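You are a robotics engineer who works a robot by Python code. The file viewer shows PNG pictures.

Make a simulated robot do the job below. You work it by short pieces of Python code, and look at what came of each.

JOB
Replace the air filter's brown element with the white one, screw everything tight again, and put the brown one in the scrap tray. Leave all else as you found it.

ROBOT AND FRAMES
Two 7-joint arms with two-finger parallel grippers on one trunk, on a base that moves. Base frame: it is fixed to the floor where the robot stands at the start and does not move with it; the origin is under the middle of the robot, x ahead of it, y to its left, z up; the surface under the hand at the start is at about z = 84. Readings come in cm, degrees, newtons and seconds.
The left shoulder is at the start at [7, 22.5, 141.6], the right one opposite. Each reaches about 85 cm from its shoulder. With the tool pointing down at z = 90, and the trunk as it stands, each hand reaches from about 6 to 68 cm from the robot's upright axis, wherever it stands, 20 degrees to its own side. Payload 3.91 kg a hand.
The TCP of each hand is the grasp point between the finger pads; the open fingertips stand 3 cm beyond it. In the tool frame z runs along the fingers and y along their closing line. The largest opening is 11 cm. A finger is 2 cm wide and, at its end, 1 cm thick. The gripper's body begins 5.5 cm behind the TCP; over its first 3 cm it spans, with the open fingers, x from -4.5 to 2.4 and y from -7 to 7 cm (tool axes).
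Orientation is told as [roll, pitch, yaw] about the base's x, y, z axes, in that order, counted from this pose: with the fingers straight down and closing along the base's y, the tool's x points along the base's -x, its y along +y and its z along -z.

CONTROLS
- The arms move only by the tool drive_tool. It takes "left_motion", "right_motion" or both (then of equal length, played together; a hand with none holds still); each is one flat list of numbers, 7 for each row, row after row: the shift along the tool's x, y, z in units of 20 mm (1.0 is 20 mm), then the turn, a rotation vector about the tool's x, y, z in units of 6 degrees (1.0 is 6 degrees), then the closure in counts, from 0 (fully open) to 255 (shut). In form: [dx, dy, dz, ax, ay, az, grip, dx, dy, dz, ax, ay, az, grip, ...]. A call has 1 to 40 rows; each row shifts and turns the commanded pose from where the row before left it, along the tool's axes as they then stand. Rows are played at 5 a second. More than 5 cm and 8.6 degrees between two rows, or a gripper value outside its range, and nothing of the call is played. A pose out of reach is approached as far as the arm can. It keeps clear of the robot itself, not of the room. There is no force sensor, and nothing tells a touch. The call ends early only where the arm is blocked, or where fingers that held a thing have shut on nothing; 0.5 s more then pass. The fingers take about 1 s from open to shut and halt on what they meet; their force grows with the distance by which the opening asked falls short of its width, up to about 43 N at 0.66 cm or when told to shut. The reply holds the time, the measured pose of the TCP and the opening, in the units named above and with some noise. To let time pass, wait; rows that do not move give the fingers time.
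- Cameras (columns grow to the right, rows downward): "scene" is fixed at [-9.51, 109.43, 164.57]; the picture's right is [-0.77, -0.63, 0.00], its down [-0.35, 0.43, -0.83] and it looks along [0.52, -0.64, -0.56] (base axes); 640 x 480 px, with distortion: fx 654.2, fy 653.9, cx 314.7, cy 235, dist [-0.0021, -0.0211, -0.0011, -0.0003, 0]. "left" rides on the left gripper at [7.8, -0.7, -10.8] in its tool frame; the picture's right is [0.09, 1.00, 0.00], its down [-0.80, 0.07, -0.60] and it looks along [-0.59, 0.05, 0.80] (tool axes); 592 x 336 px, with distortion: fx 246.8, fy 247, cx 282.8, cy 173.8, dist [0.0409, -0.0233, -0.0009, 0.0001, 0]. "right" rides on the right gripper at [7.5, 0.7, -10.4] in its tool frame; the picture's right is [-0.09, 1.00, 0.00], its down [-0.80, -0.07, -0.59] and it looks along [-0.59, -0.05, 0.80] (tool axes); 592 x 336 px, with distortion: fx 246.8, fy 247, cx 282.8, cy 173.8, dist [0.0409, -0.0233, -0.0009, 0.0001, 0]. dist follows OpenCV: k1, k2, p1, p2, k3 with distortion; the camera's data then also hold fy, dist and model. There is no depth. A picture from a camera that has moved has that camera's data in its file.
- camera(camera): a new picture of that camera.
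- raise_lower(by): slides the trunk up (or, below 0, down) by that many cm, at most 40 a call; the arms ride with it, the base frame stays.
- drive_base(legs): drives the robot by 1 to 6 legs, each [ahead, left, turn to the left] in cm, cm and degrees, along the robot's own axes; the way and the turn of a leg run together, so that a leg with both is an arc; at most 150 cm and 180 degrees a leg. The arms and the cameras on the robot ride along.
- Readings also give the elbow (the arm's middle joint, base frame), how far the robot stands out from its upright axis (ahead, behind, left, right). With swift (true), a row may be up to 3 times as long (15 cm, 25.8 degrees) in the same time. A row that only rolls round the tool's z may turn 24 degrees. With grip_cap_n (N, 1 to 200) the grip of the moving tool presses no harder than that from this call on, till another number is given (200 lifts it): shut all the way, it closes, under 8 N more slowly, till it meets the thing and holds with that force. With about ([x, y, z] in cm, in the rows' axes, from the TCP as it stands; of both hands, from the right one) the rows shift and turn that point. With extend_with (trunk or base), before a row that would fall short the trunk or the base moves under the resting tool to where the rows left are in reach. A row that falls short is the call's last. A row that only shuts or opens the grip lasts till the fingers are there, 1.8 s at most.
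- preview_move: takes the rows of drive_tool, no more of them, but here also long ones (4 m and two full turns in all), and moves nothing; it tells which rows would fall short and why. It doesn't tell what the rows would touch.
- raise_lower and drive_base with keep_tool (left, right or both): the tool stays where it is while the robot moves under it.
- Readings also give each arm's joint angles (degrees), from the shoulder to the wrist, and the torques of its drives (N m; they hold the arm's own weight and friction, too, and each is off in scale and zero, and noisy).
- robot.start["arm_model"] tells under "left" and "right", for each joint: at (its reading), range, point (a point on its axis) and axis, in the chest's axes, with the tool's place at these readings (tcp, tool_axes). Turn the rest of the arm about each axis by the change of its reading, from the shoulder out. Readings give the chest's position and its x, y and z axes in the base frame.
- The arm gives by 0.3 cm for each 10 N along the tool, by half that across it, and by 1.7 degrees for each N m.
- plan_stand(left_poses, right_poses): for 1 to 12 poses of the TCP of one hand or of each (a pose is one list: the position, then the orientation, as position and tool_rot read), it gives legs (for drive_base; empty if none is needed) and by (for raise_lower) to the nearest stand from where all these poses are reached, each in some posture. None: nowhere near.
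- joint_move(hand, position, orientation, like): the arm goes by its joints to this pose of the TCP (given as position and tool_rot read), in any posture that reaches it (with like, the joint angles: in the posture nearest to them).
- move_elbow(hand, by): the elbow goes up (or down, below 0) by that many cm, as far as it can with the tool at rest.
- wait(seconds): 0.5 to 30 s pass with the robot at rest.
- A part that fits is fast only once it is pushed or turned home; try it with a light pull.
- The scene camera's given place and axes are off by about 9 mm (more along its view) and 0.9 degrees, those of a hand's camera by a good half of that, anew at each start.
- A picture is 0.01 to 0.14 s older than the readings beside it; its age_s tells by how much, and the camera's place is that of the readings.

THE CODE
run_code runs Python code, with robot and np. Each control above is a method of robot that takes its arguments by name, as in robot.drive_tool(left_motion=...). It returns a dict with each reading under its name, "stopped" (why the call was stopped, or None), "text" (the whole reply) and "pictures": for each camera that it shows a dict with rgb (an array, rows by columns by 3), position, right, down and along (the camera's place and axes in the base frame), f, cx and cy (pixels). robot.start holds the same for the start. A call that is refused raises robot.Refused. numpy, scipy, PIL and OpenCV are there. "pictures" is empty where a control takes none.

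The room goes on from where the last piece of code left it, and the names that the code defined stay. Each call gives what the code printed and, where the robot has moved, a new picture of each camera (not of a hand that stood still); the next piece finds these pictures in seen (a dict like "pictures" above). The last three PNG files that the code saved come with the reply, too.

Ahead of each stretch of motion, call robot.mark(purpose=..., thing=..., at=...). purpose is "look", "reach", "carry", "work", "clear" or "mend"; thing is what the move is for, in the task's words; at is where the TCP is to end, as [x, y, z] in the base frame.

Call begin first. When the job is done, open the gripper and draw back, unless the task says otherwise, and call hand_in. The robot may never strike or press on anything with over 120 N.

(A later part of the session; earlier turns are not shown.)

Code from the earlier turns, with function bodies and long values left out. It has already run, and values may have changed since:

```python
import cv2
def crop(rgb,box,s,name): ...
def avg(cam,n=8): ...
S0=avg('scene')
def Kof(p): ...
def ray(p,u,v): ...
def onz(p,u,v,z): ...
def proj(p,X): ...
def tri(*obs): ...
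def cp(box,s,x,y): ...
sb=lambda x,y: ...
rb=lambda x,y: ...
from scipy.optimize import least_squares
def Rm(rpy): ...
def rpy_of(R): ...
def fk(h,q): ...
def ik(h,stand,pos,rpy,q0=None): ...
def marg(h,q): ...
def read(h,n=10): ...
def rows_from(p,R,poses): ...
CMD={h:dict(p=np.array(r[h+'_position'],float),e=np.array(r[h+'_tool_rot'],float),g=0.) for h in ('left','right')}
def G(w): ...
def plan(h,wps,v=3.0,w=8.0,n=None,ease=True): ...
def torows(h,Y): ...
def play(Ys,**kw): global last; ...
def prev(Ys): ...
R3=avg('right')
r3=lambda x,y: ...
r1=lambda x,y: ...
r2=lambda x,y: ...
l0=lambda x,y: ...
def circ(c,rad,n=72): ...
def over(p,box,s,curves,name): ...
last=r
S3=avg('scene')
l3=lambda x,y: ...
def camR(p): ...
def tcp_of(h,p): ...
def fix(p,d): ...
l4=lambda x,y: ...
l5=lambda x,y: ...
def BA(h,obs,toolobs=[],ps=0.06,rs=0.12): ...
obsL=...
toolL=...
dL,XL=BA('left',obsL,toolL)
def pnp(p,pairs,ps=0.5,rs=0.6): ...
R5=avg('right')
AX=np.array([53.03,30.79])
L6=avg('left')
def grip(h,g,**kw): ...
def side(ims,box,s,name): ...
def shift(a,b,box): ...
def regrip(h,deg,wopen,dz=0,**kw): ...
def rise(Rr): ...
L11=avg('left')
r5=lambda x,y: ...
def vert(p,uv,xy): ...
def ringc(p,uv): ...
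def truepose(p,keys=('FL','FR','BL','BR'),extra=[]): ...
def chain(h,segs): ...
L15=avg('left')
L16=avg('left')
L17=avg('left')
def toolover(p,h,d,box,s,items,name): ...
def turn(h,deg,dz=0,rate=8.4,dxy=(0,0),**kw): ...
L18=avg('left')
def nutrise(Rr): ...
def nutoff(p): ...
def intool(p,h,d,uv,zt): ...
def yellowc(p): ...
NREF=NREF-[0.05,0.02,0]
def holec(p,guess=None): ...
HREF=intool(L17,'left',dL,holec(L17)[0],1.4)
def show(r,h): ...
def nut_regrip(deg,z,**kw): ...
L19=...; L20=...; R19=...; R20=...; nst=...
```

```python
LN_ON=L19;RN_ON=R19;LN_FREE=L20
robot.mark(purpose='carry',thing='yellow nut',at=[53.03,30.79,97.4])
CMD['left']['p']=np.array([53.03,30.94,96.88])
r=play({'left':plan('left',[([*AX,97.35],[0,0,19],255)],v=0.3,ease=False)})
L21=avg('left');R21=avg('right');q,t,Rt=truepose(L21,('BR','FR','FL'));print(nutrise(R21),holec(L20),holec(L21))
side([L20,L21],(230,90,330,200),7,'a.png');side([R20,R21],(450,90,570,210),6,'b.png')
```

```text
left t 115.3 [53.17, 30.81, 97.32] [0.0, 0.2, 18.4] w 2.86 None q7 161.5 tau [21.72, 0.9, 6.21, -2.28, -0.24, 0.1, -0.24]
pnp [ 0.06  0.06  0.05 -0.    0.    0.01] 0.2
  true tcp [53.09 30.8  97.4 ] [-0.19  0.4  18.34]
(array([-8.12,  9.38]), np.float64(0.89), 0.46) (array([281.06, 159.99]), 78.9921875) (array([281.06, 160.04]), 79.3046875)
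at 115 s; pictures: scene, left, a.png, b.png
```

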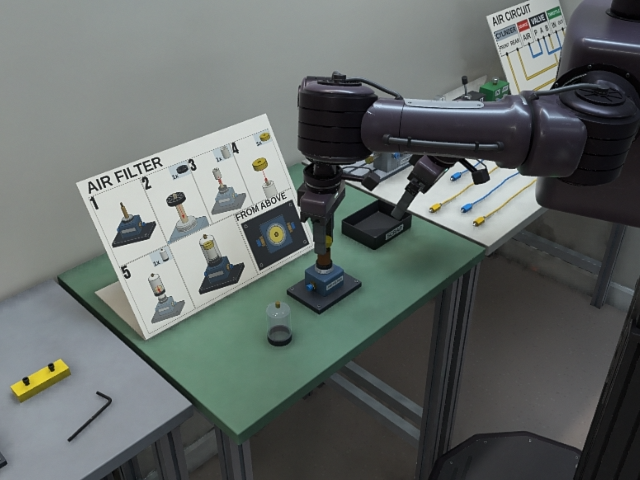

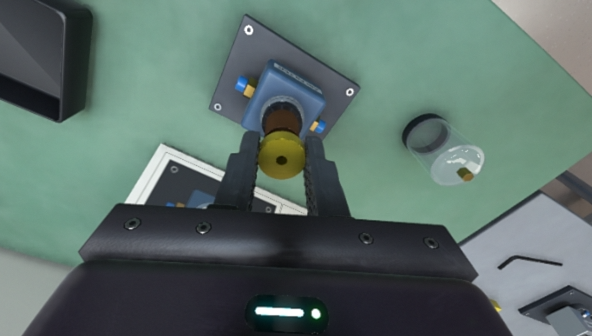

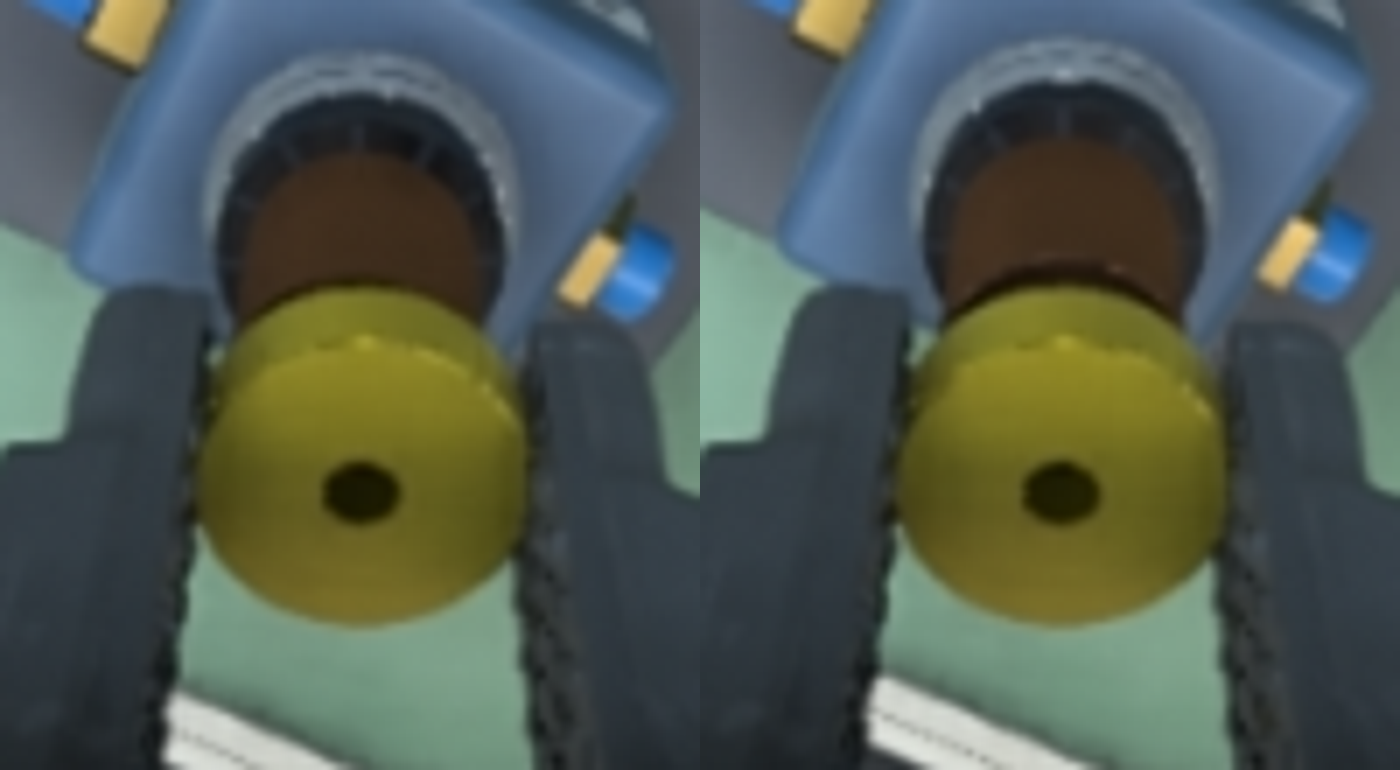

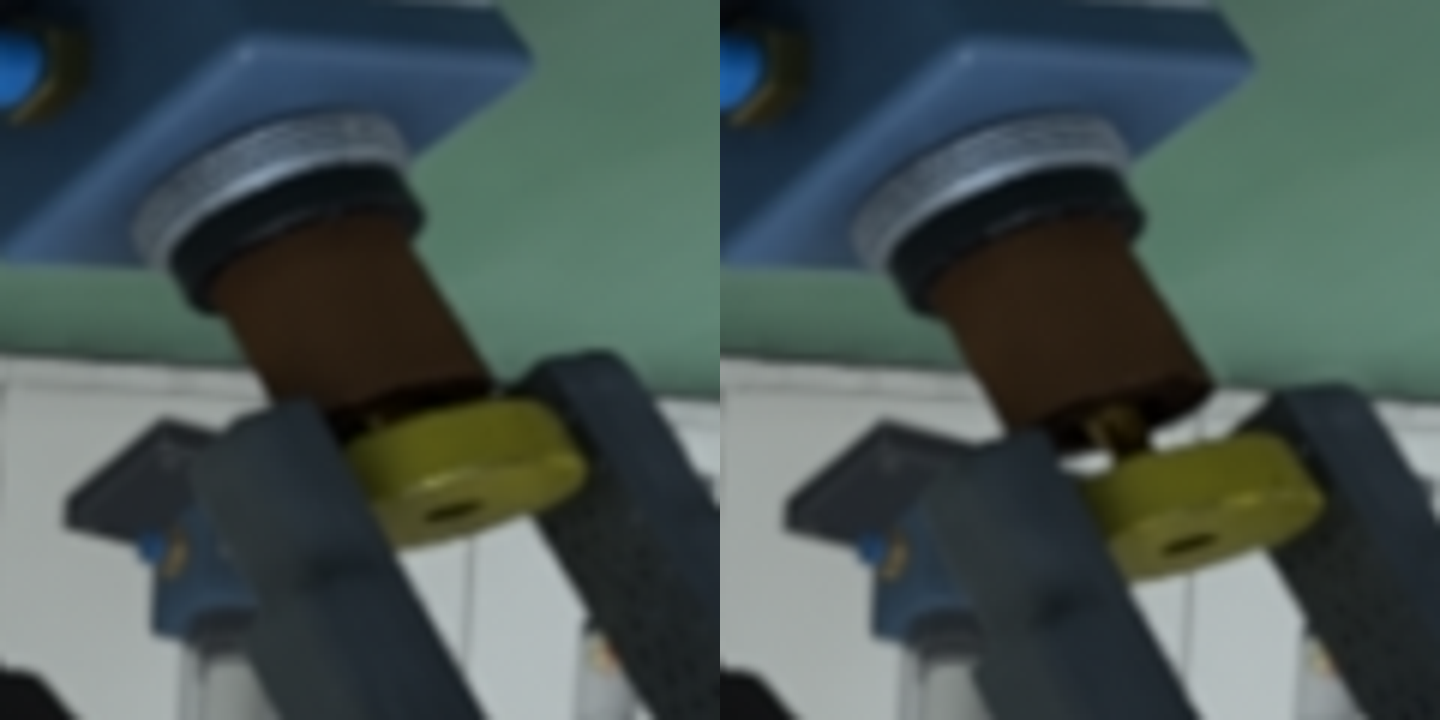

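```python
ER=np.array([0,-25,20.])
def tcp_for(xy,z,e,back=1.8): return np.r_[xy,z]-back*Rm(e)[:,2]
GB=tcp_for(AX,93.05,ER);print(GB)
PRE=GB-4.0*Rm(ER)[:,2]+[0,0,0.5]
YL=chain('left',[([([*AX,98.6],[0,0,19],255)],dict(v=0.7,ease=False)),([([53,33,101],[0,0,15],255),([53,52,104],[0,0,-15],255)],dict(v=2.8))])
YR=plan('right',[([49.5,24,99.8],[0,-25,17],G(6.5)),(PRE,ER,G(5.5))],v=2.4)
hold=lambda h,n:np.tile(np.r_[CMD[h]['p'],CMD[h]['e'],CMD[h]['g']],(n,1))
YR=np.vstack([hold('right',4),YR]);n=max(len(YL),len(YR))
pad=lambda Y,n:np.vstack([Y,np.tile(Y[-1],(n-len(Y),1))])
YL,YR=pad(YL,n),pad(YR,n);print(np.linalg.norm(YL[:,:3]-YR[:,:3],axis=1))
t=robot.preview_move(left_motion=torows('left',YL),right_motion=torows('right',YR))['text'];print(t)
if t.startswith('every'):
    robot.mark(purpose='reach',thing='brown element',at=[float(x) for x in GB])
    r=play({'left':YL,'right':YR});print(PRE)
    L22=avg('left');R22=avg('right')
    crop(R22['rgb'],(170,20,400,220),5,'a.png');crop(L22['rgb'],(0,40,200,240),5,'b.png')
```

```text
[52.32 30.53 94.68]
[22.61 22.62 23.38 25.37 26.59 26.66 26.73 26.81 26.9  27.   27.11 26.04 23.83 22.77]
every row is in reach
left t 119.2 [53.5, 52.33, 104.07] [0.1, -0.1, -15.5] w 2.86 None q7 100.9 tau [20.05, -1.04, 5.58, -3.95, -0.2, -0.05, -0.17]
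right t 119.2 [50.77, 29.67, 98.72] [0.0, -25.2, 20.1] w 5.66 None q7 49.5 tau [10.89, -5.96, 3.27, 9.4, 0.2, 0.24, 0.13]
[50.73 29.95 98.81]
at 119 s; pictures: scene, right, left, a.png, b.png
```

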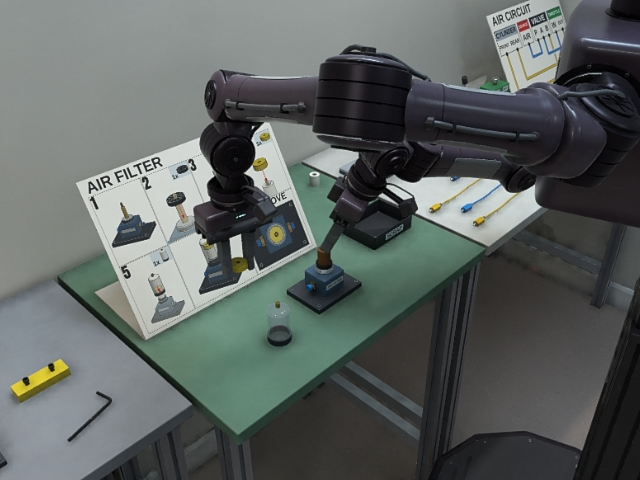

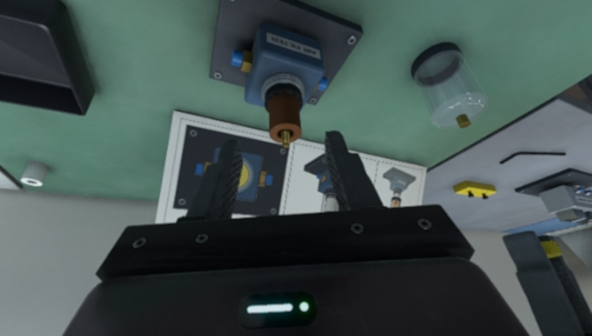

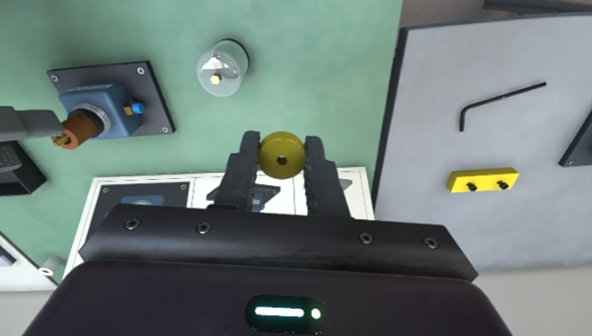

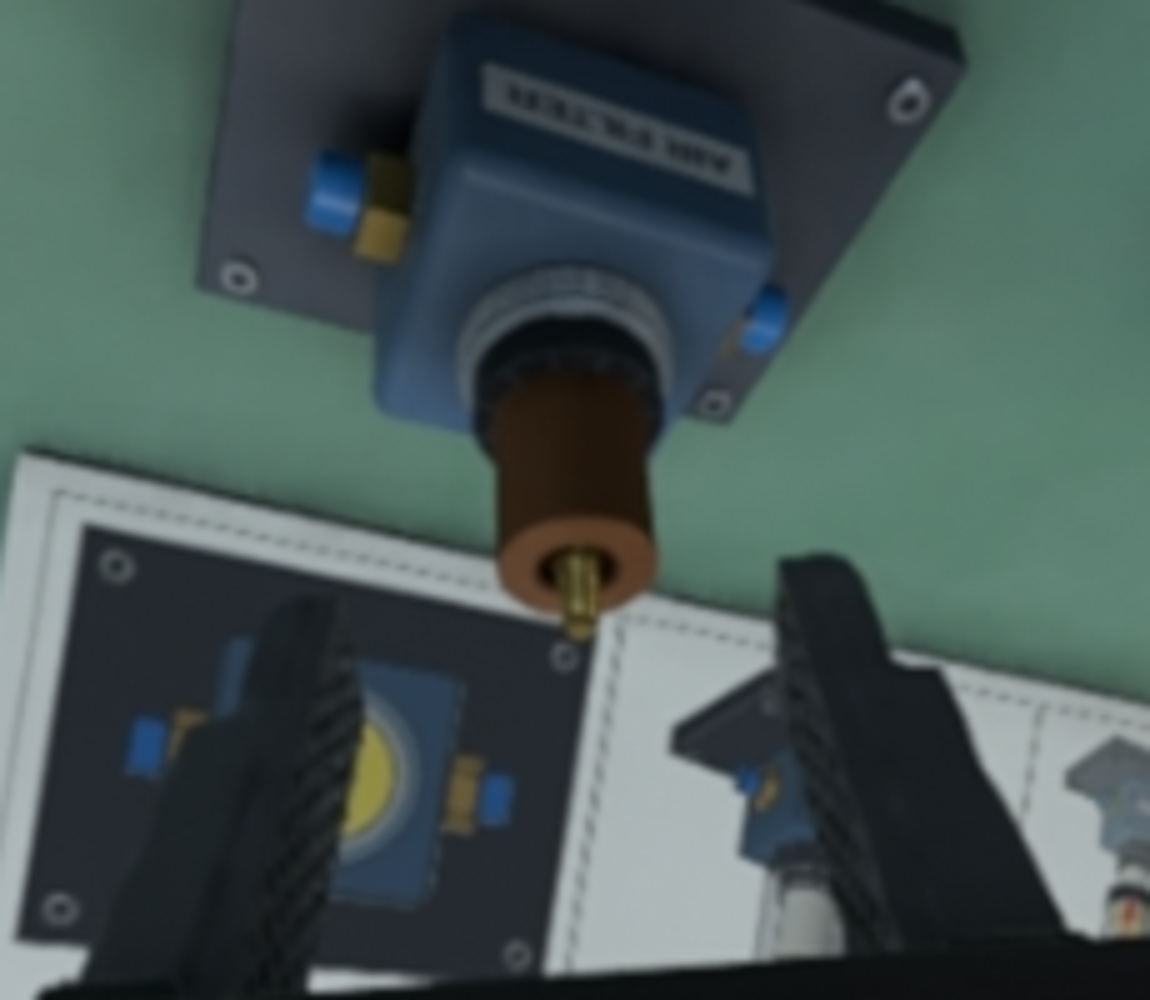

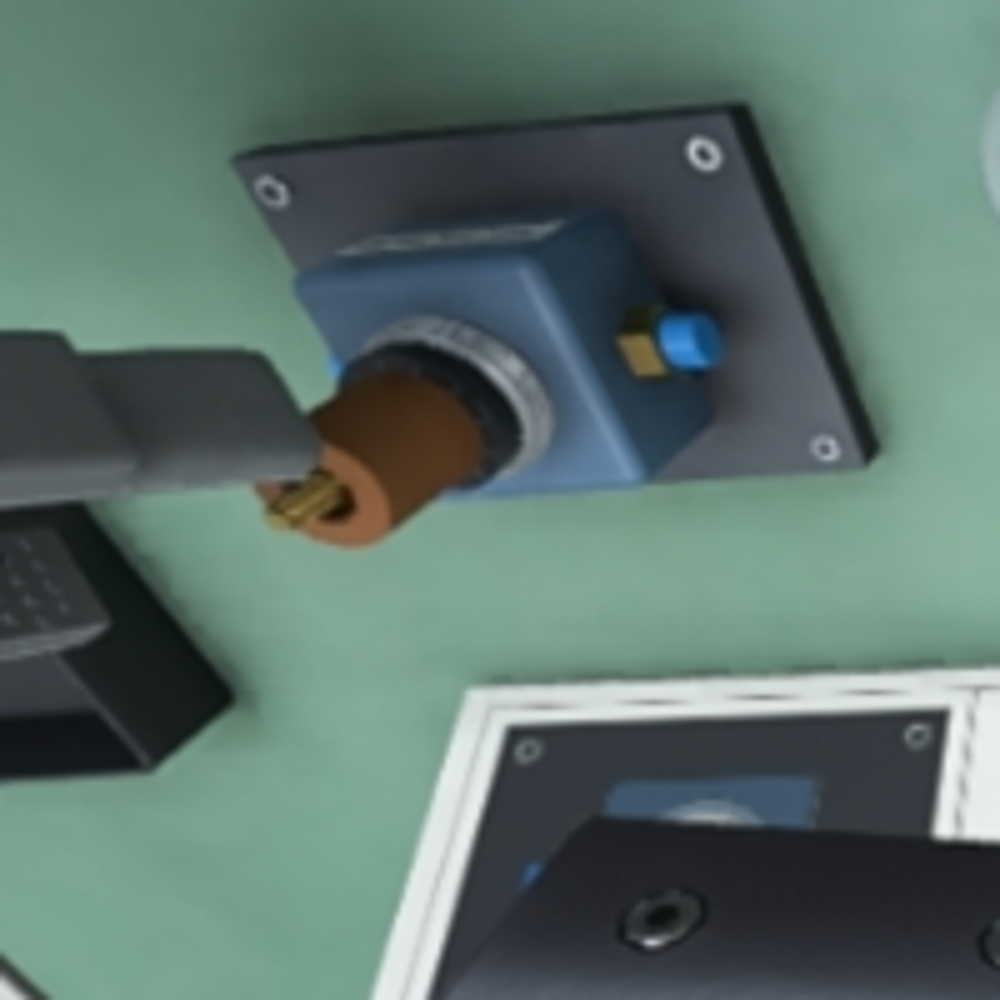

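```python
r22=lambda x,y:(R22,)+cp((170,20),5,x,y);r5o=lambda x,y:(R5,)+r5(x,y);l22=lambda x,y:(L22,)+cp((0,40),5,x,y)
crop(R3['rgb'],(170,110,400,230),5,'a.png');crop(R22['rgb'],(10,145,70,205),12,'b.png');crop(S3['rgb'],(295,160,335,200),18,'c.png')
obsR=[('FL',r22(909,103)),('BR',r22(238,277)),('BL',r22(714,404)),('nut',r22(580,630)),('el',r22(577,569)),('p1',r22(116,567)),('p2',r22(565,657)),
('FR',r5o(344,139)),('FL',r5o(804,189)),('BR',r5o(112,419)),('nut',r5o(660,695)),('nip',r5o(729,819)),('p2',r5o(252,666))]
obsL2=obsL+[('FR',l22(272,192)),('FL',l22(704,154)),('BL',l22(824,448)),('p1',l22(528,750)),('p2',l22(917,736)),('el',l22(323,497)),('p1',l3(723,735)),('p2',l3(1019,606))]
for p,ks in [(L6,('BR','FR','FL')),(L11,('FL','BL','BR')),(L15,('BR','FR','FL')),(L21,('BR','FR','FL'))]:
    obsL2+=[(k,(p,)+tuple(ringc(p,proj(fix(p,dL),XL[k])[0]))) for k in ks]
toolR=[((1,10.98/2,3),r2(668,274)),((-1,10.98/2,3),r2(657,373)),((1,5.66/2,3),r22(779,561)),((1,-5.66/2,3),r22(338,597)),((-1,-10.98/2,3),r2(25,423))]
def BA2(obs,tool,ps=0.08,rs=0.15):
    al=[(h,n,o) for h in obs for n,o in obs[h]];names=sorted({n for h,n,o in al});views=[]
    for h,n,o in al:
        if not any(o[0] is v for _,v in views): views.append((h,o[0]))
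    vi=lambda p:[i for i,(_,v) in enumerate(views) if v is p][0]
    X0=[tri(*[o for h,m,o in al if m==n])[0] for n in names];nv=len(views)
    def f(x):
        d={'left':x[:6],'right':x[6:12]};dv=x[12:12+6*nv].reshape(-1,6);X=x[12+6*nv:].reshape(-1,3);V=[fix(v,d[h]+dv[i]) for i,(h,v) in enumerate(views)]
        res=[(proj(V[vi(o[0])],X[names.index(n)])[0]-o[1:])/0.4 for h,n,o in al]
        for h in tool:
            for Xt,o in tool[h]:
                t,Rt=tcp_of(h,o[0]);res.append((proj(fix(o[0],d[h]),t+Rt@np.array(Xt))[0]-o[1:])/1.2)
        return np.r_[np.concatenate(res),x[:12]/([.4,.4,.4,.5,.5,.5]*2),(dv/[ps,ps,ps,rs,rs,rs]).ravel()]
    s=least_squares(f,np.r_[np.zeros(12+6*nv),np.ravel(X0)]);print(s.x[:6],s.x[6:12],round(s.cost,1));print(s.x[12:12+6*nv].reshape(-1,6))
    X=dict(zip(names,s.x[12+6*nv:].reshape(-1,3)));print(X);return s.x[:6],s.x[6:12],X
dL2,dR,X2=BA2({'left':obsL2,'right':obsR},{'left':toolL,'right':toolR})
```

```text
[ 0.1  -0.05 -0.53  0.42  0.01 -0.17] [-0.12 -0.08 -1.42  0.29  0.42  0.34] 23.8
[[ 0.01  0.06  0.02 -0.04  0.05  0.01]
 [ 0.   -0.09 -0.04  0.12  0.    0.03]
 [ 0.09 -0.   -0.02  0.03  0.1  -0.08]
 [-0.05 -0.03 -0.03  0.02 -0.11 -0.06]
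 [-0.03 -0.   -0.02  0.   -0.03 -0.  ]
 [ 0.05 -0.01 -0.02  0.02  0.07  0.03]
 [ 0.02 -0.    0.03 -0.01  0.    0.04]
 [ 0.05  0.01  0.05 -0.03  0.06  0.04]
 [-0.02 -0.04 -0.03  0.02 -0.04 -0.04]
 [ 0.04  0.02 -0.05  0.03  0.1   0.08]]
{'BL': array([57.18, 35.6 , 85.27]), 'BR': array([56.22, 25.34, 85.31]), 'FL': array([49.88, 36.3 , 85.26]), 'FR': array([48.93, 26.02, 85.22]), 'el': array([53.15, 30.85, 93.75]), 'nip': array([53.06, 30.81, 97.32]), 'nut': array([53.06, 30.83, 94.9 ]), 'p1': array([64.58, 22.94, 86.29]), 'p2': array([66.11, 34.6 , 86.27])}
at 119 s; pictures: a.png, b.png, c.png
```

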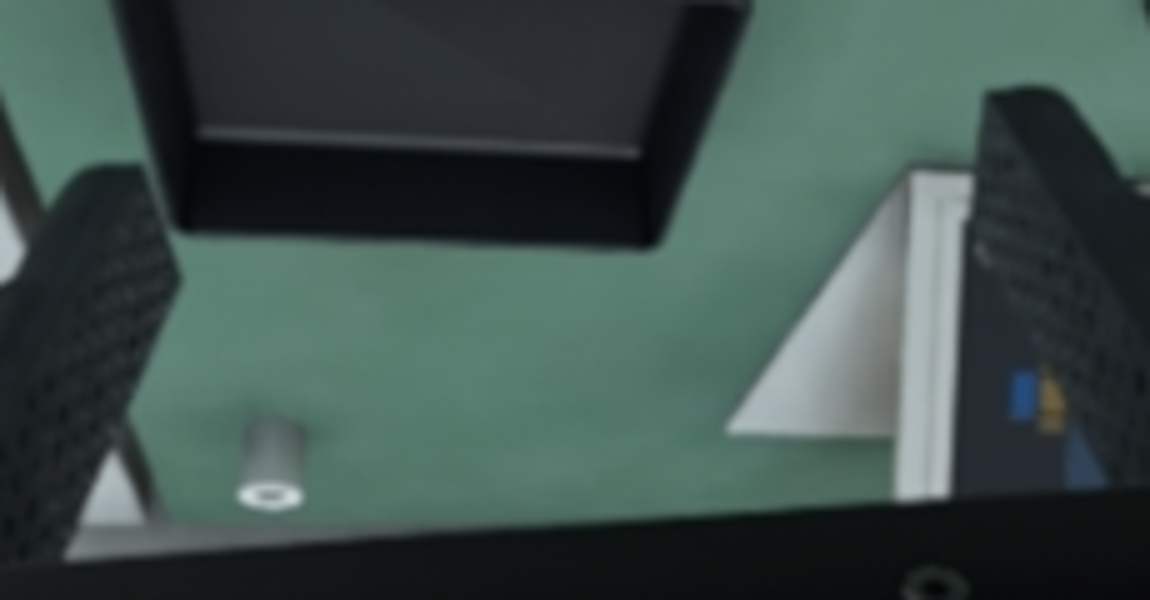

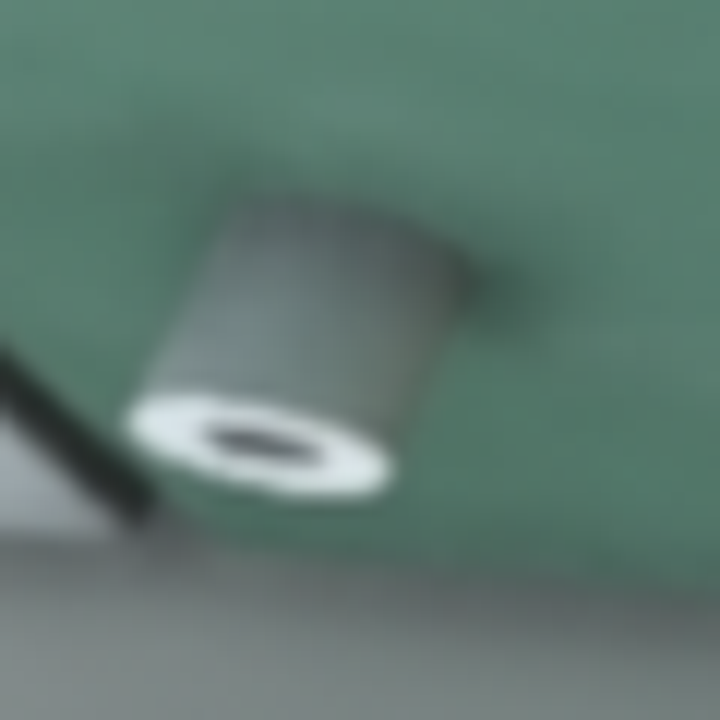

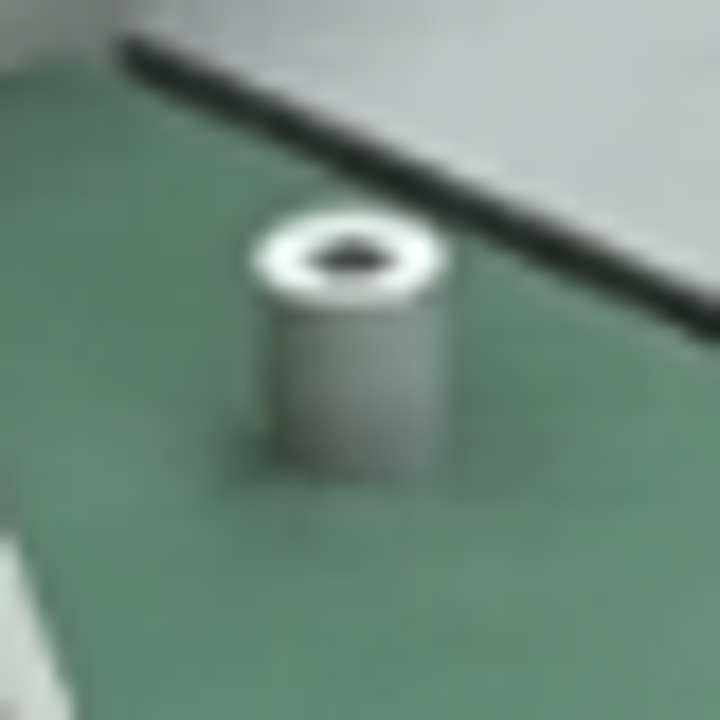

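```python
F=lambda o,d:(fix(o[0],d),)+tuple(o[1:])
dS=pnp(S0,[(X2['FL'],sb(293,876)[1:]),(X2['FR'],sb(520,727)[1:]),(X2['BL'],sb(133,773)[1:]),(X2['nut'],sb(325,506)[1:]),(X2['p1'],cp((230,200),6,449,248)),(X2['p2'],cp((230,200),6,96,156))],0.8,0.9)
WH,e=tri(F((R3,)+cp((170,110),5,270,495),dR),F((R22,)+cp((10,145),12,262,445),dR),F((S3,)+cp((295,160),18,350,259),dS));print('white',WH,e)
print('tray back-left top',tri(F((R3,)+cp((170,110),5,657,249),dR),F(l22(152,769),dL2),F(sb(434,365),dS)))
for q in [(190.5,101),(320.5,110),(301,159.5),(205,156)]: print(onz(fix(R3,dR),*q,87.2))
print('floor',onz(fix(R3,dR),*cp((170,110),5,640,157),84.5),onz(fix(R3,dR),*cp((170,110),5,197,136),84.5))
EL=X2['el'][:2]
over(fix(R22,dR),(240,60,330,160),10,[circ([*EL,93.78],1.2),circ([*EL,93.78],0.6),circ([*EL,90.6],1.2),circ([*AX,90.6],1.5)],'a.png')
def sync(h,pos=None):
    c=CMD[h];c['p']=np.array(last[h+'_position'] if pos is None else pos,float);e=np.array(last[h+'_tool_rot'],float);d=(e-c['e']+180)%360-180;c['e']=c['e']+0.7*d
sync('right');sync('left')
GB=tcp_for(EL,92.8,ER);print(GB)
r=play({'right':plan('right',[(GB,ER,G(4.0))],v=1.5)})
R23=avg('right');L23=avg('left')
t0_,R0_=tcp_of('right',R23);cc=t0_+1.8*R0_[:,2]+[0,0,0.98]
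over(fix(R23,dR),(230,80,340,210),8,[circ(cc,1.2),circ(cc-[0,0,3.2],1.2)],'b.png');crop(L23['rgb'],(0,70,150,190),7,'c.png')
```

```text
pnp [ -7.06  -1.09  11.81  -1.47   2.82 -10.38] 3111.1
white [81.82 -0.01 85.37] [1.26, 1.33, 2.58]
tray back-left top (array([62.91, 13.07, 86.71]), [0.35, 0.56, 0.83])
[52.17  1.11 87.2 ]
[53.35 13.81 87.2 ]
[62.78 12.87 87.2 ]
[61.63  0.33 87.2 ]
floor [62.21 12.54 84.5 ] [61.14  0.67 84.5 ]
[52.43 30.59 94.43]
right t 120.6 [52.21, 30.75, 94.55] [-0.2, -25.0, 20.2] w 4.14 None q7 49.8 tau [12.24, -7.02, 2.8, 8.92, 0.32, 0.38, 0.19]
at 121 s; pictures: scene, right, a.png, b.png, c.png
```

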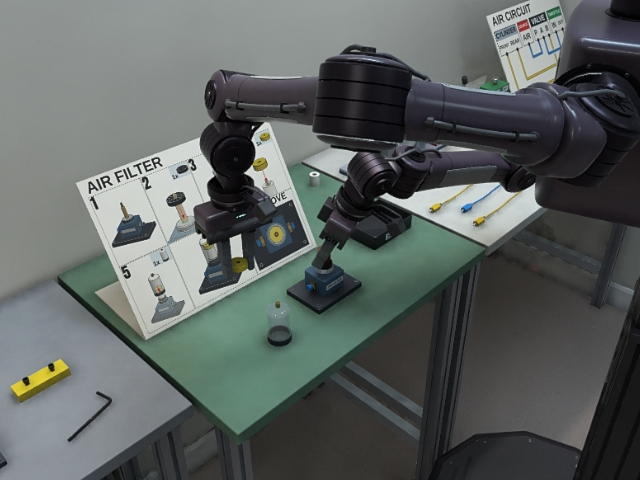

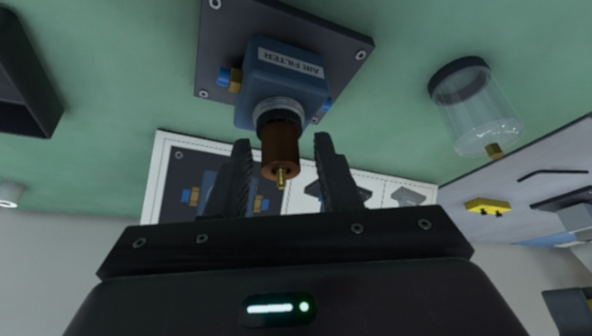

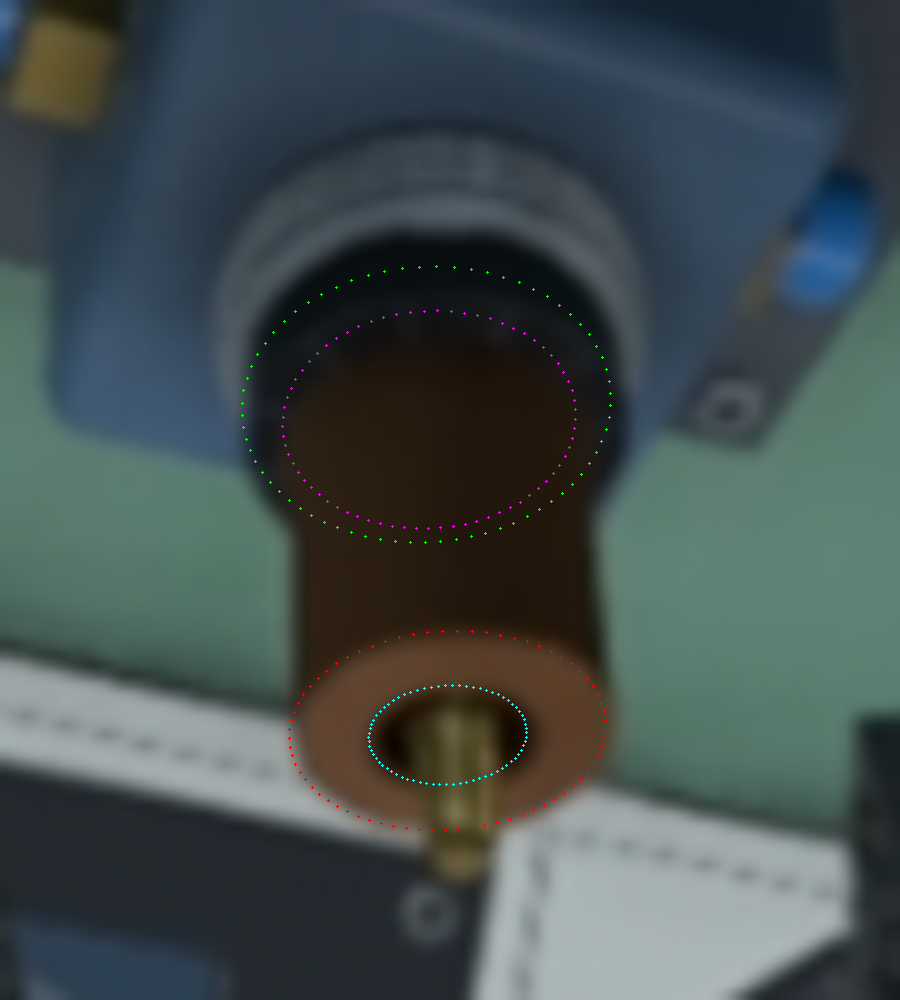

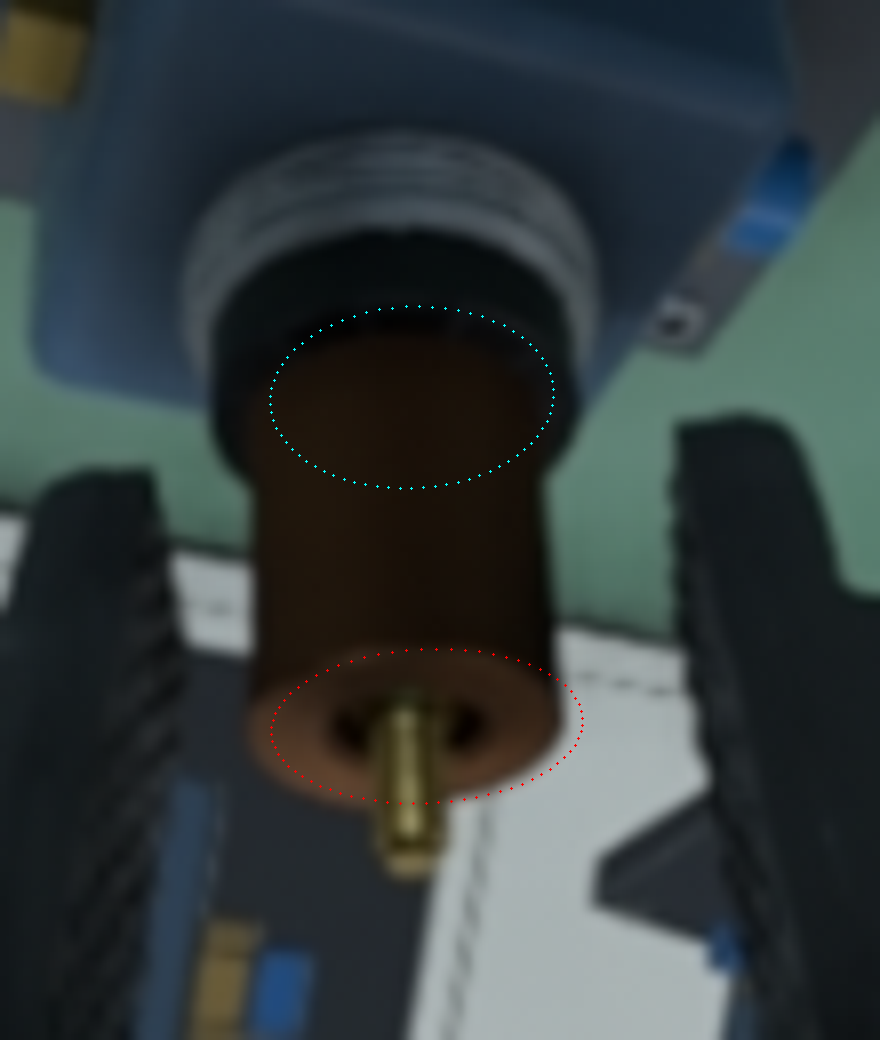

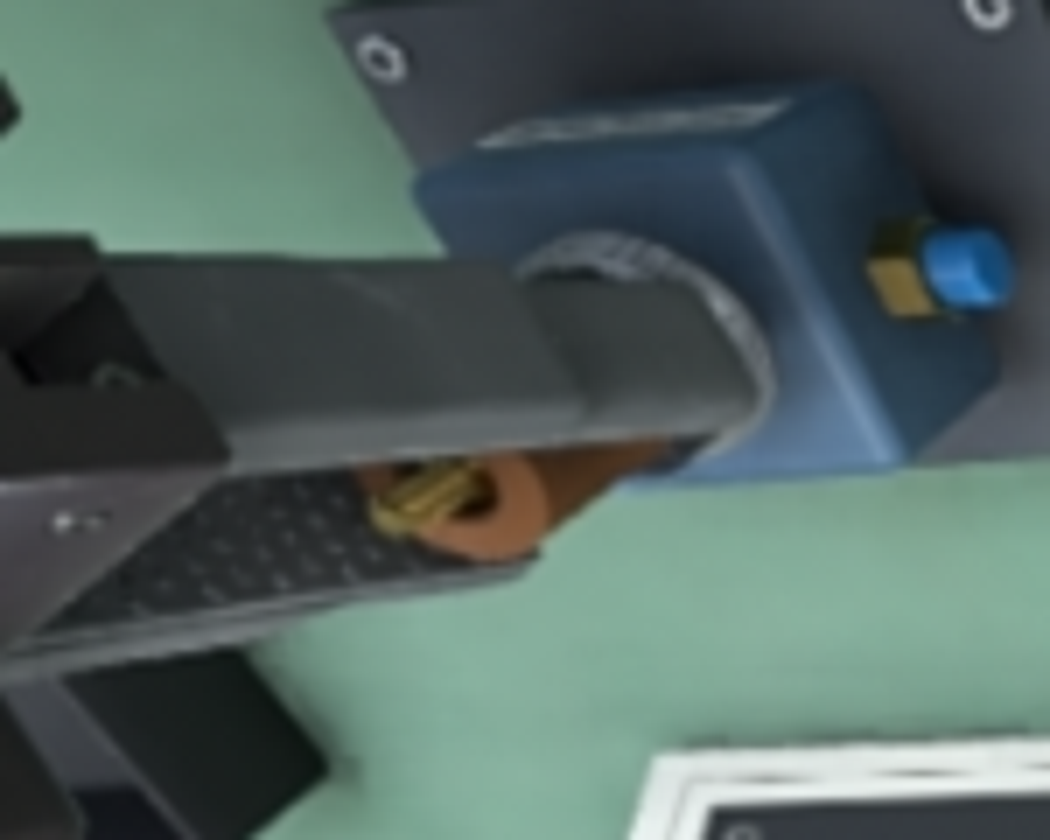

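```python
WH,e=tri(F((R3,)+cp((170,110),5,270,495),dR),F((R22,)+cp((10,145),12,262,445),dR));print('white',WH,e)
c=CMD['right'];d=-0.17*Rm(ER)[:,1];c['p']=c['p']-d
r=play({'right':np.array([np.r_[GB,ER,G(4.0)],np.r_[GB,ER,255]])},grip_cap_n=15)
R24=avg('right');L24=avg('left')
robot.mark(purpose='carry',thing='brown element',at=[56.7,7,88.4])
r=play({'right':plan('right',[(GB+[0,0,5.4],ER,255)],v=0.9)})
R25=avg('right');L25=avg('left')
side([R24,R25],(230,40,340,210),6,'a.png');side([L24,L25],(0,70,130,190),5.5,'b.png')
```

```text
white [81.76 -0.58 86.57] [0.02, 0.02]
right t 122.7 [52.45, 30.72, 94.42] [0.0, -24.9, 20.2] w 2.39 None q7 49.4 tau [10.86, -5.9, 3.26, 8.58, 0.17, 0.27, 0.1]
right t 124.5 [52.62, 30.66, 99.76] [0.1, -24.9, 20.0] w 2.39 None q7 47.1 tau [12.09, -7.02, 3.11, 9.07, 0.11, 0.22, 0.13]
at 125 s; pictures: scene, right, a.png, b.png
```

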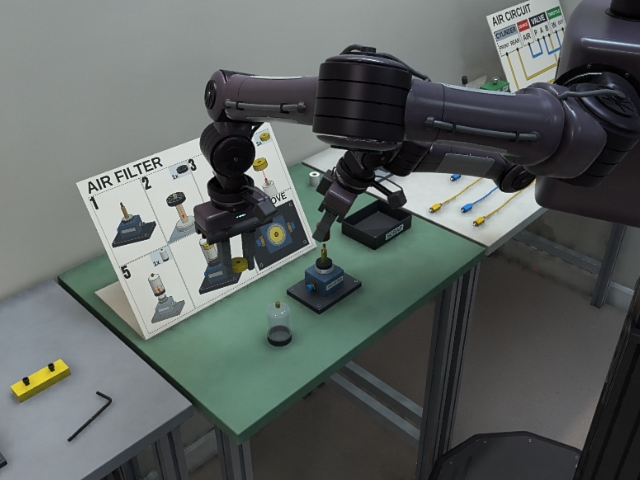

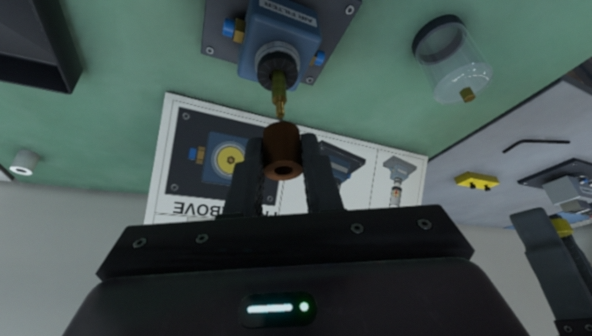

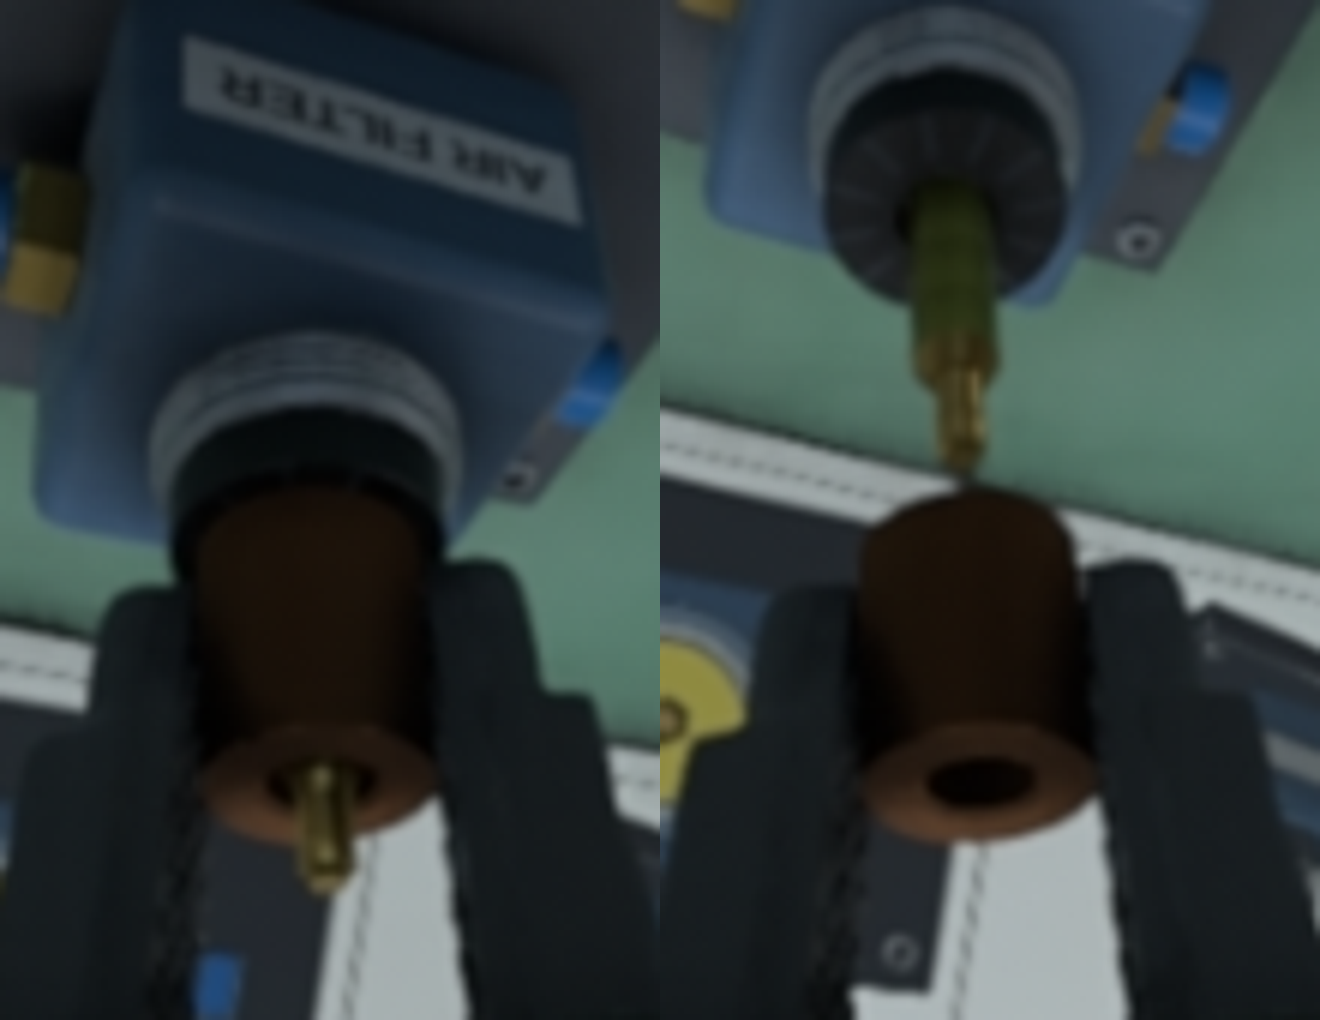

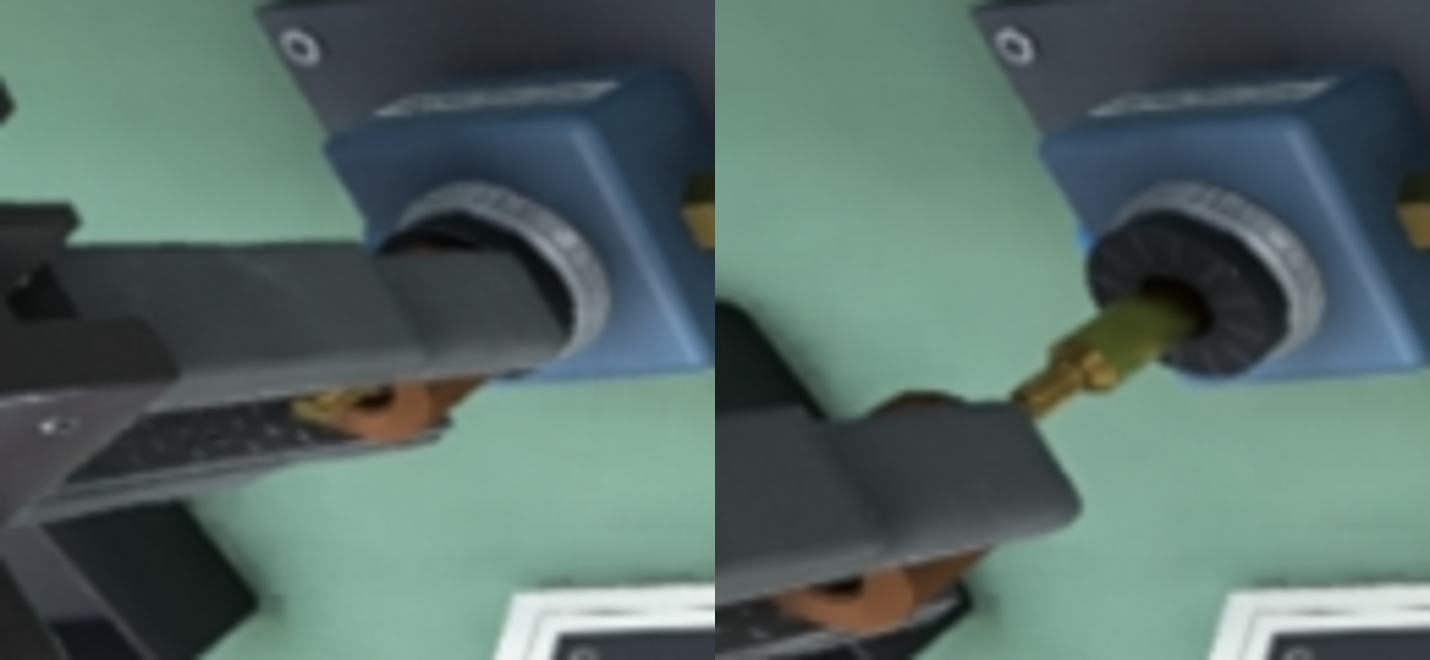

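```python
ET=np.array([0,-25,0.])
Y=plan('right',[([53.5,24,100],[0,-25,15],255),([56.4,9.5,96],[0,-25,3],255),([57,7,89.8],ET,255)],v=2.8);prev({'right':Y});r=play({'right':Y})
R26=avg('right');S26=avg('scene');L26=avg('left')
crop(R26['rgb'],(130,10,450,220),4,'a.png');crop(S26['rgb'],(320,170,430,260),9,'b.png');crop(R3['rgb'],(180,65,330,170),7,'c.png')
```

```text
every row is in reach
right t 127.8 [56.9, 7.04, 89.94] [-0.2, -24.8, 0.0] w 2.39 None q7 44.4 tau [9.17, 1.26, 2.98, 9.79, 0.27, 0.21, 0.21]
at 128 s; pictures: scene, right, a.png, b.png, c.png
```

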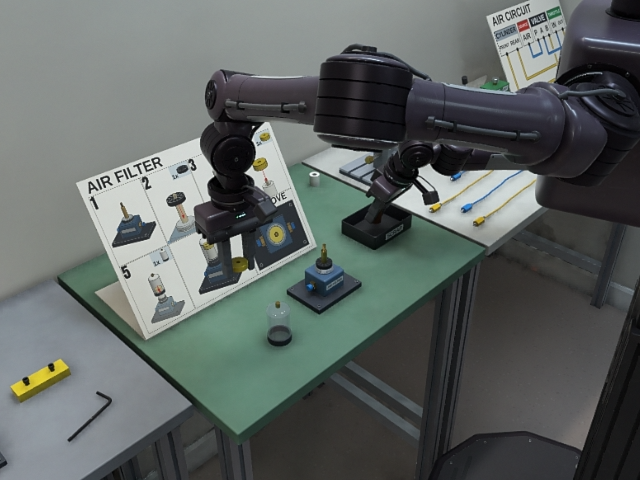

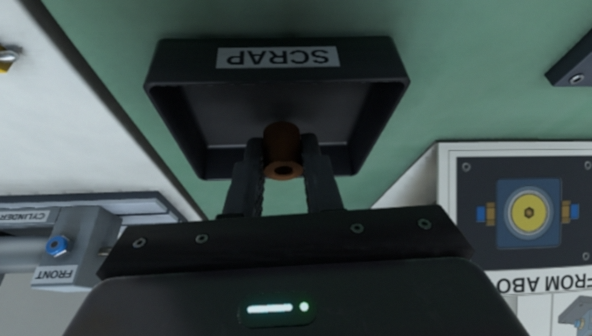

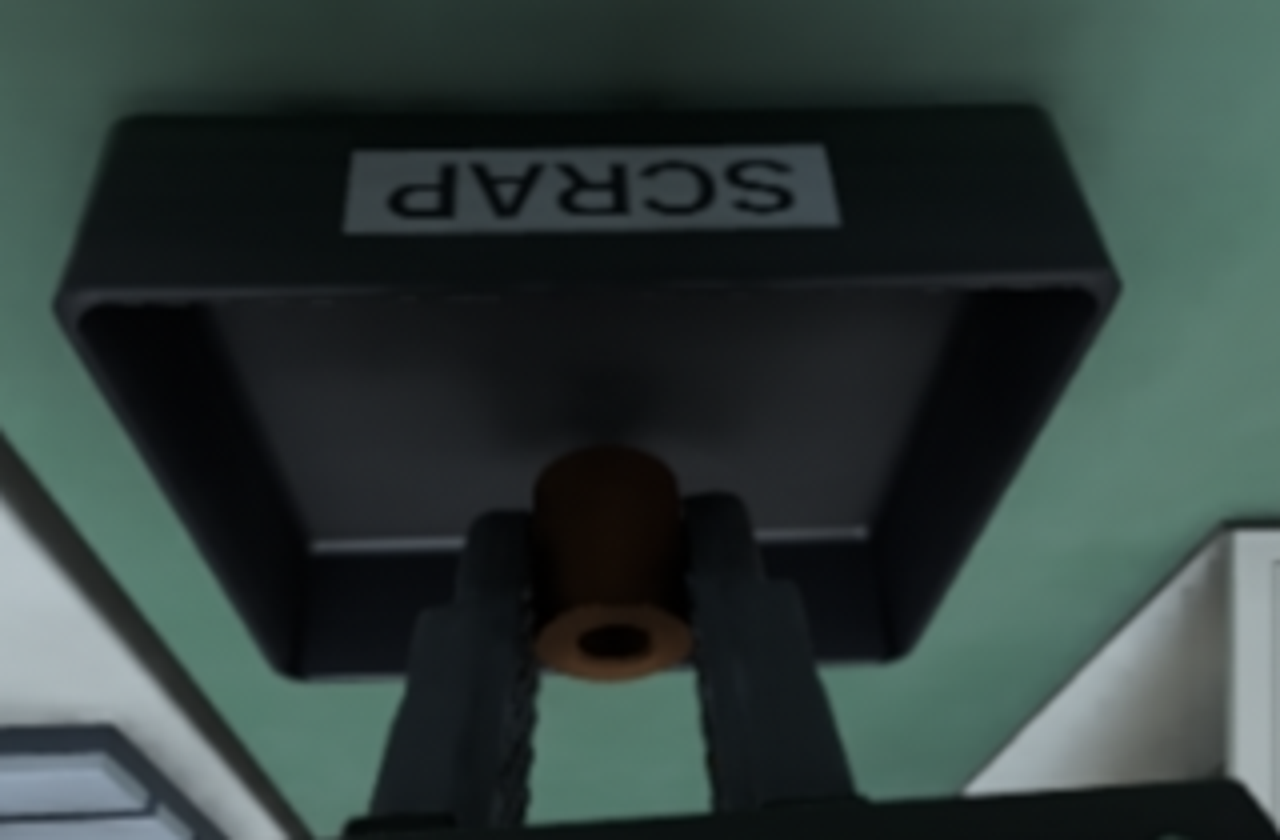

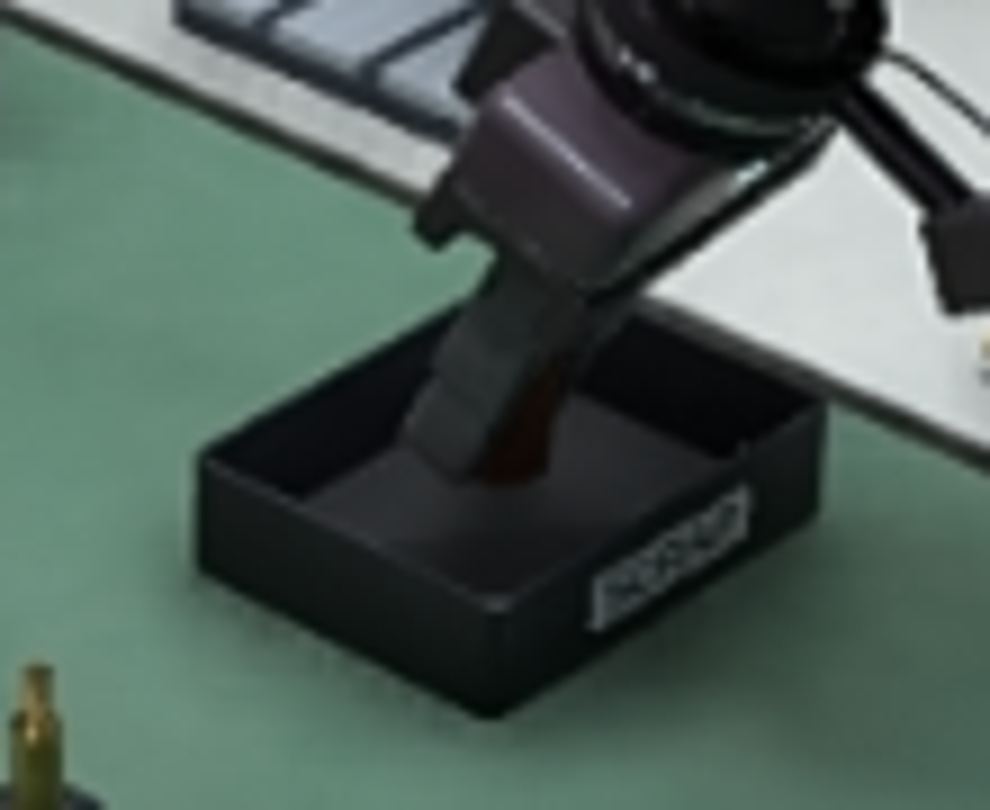

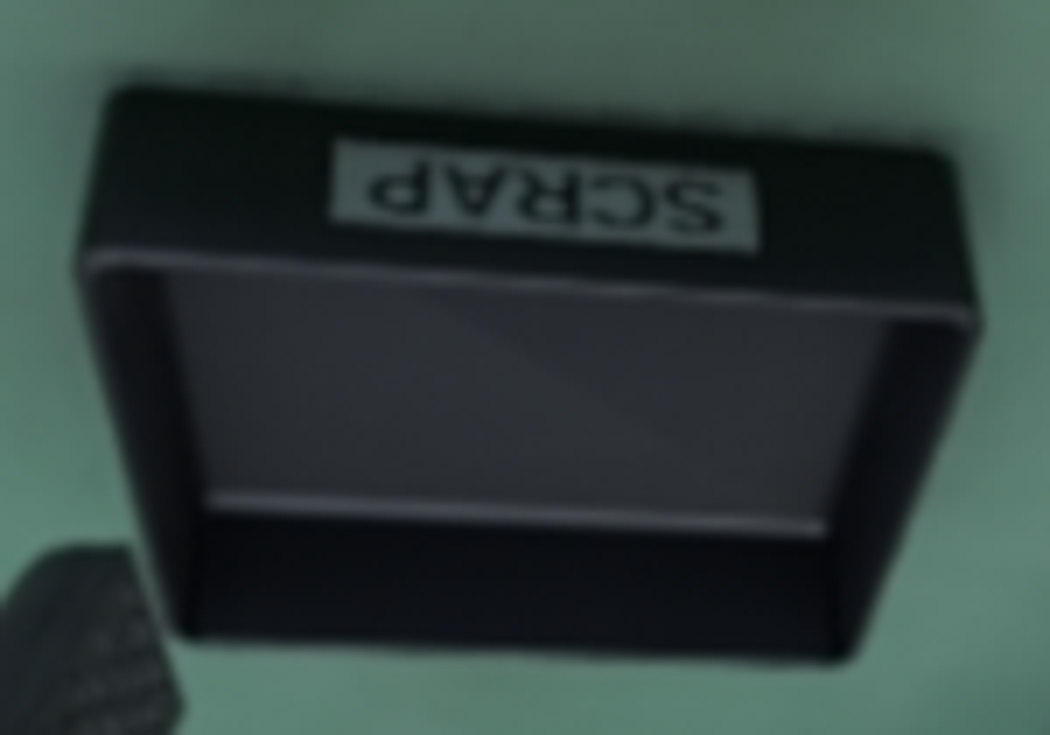

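```python
a26=lambda x,y:F((R26,)+cp((130,10),4,x,y),dR);a3=lambda x,y:F((R3,)+cp((180,65),7,x,y),dR)
for n,p,q in [('floorR',(310,550),(205,503)),('floorL',(868,536),(828,533)),('label',(352,151),(334,141)),('label2',(842,226),(759,251)),('topR',(56,300),(76,257)),('topL',(1121,281),(983,320)),('botR',(116,118),(110,86)),('botL',(1045,104),(950,150))]:
    print(n,tri(a26(*p),a3(*q)))
print(proj(fix(R26,dR),[X2['p1'],X2['BR']]),ringc(R26,(466,166)),ringc(R26,(577,79)))
```

```text
floorR (array([60.02,  0.98, 85.34]), [0.03, 0.03])
floorL (array([64.68, 12.93, 82.73]), [0.1, 0.1])
label (array([52.23,  4.32, 84.97]), [0.1, 0.1])
label2 (array([53.91, 10.57, 85.24]), [0.04, 0.04])
topR (array([52.01,  1.16, 87.49]), [0.07, 0.07])
topL (array([54.14, 13.98, 86.49]), [0.0, 0.0])
botR (array([52.05,  1.18, 84.11]), [0.07, 0.07])
botL (array([53.97, 13.81, 83.  ]), [0.02, 0.02])
[[470.63 165.46]
 [584.11  77.11]] [465.64 165.96] [575.77  78.16]
at 128 s; pictures: none, as the robot has not moved
```

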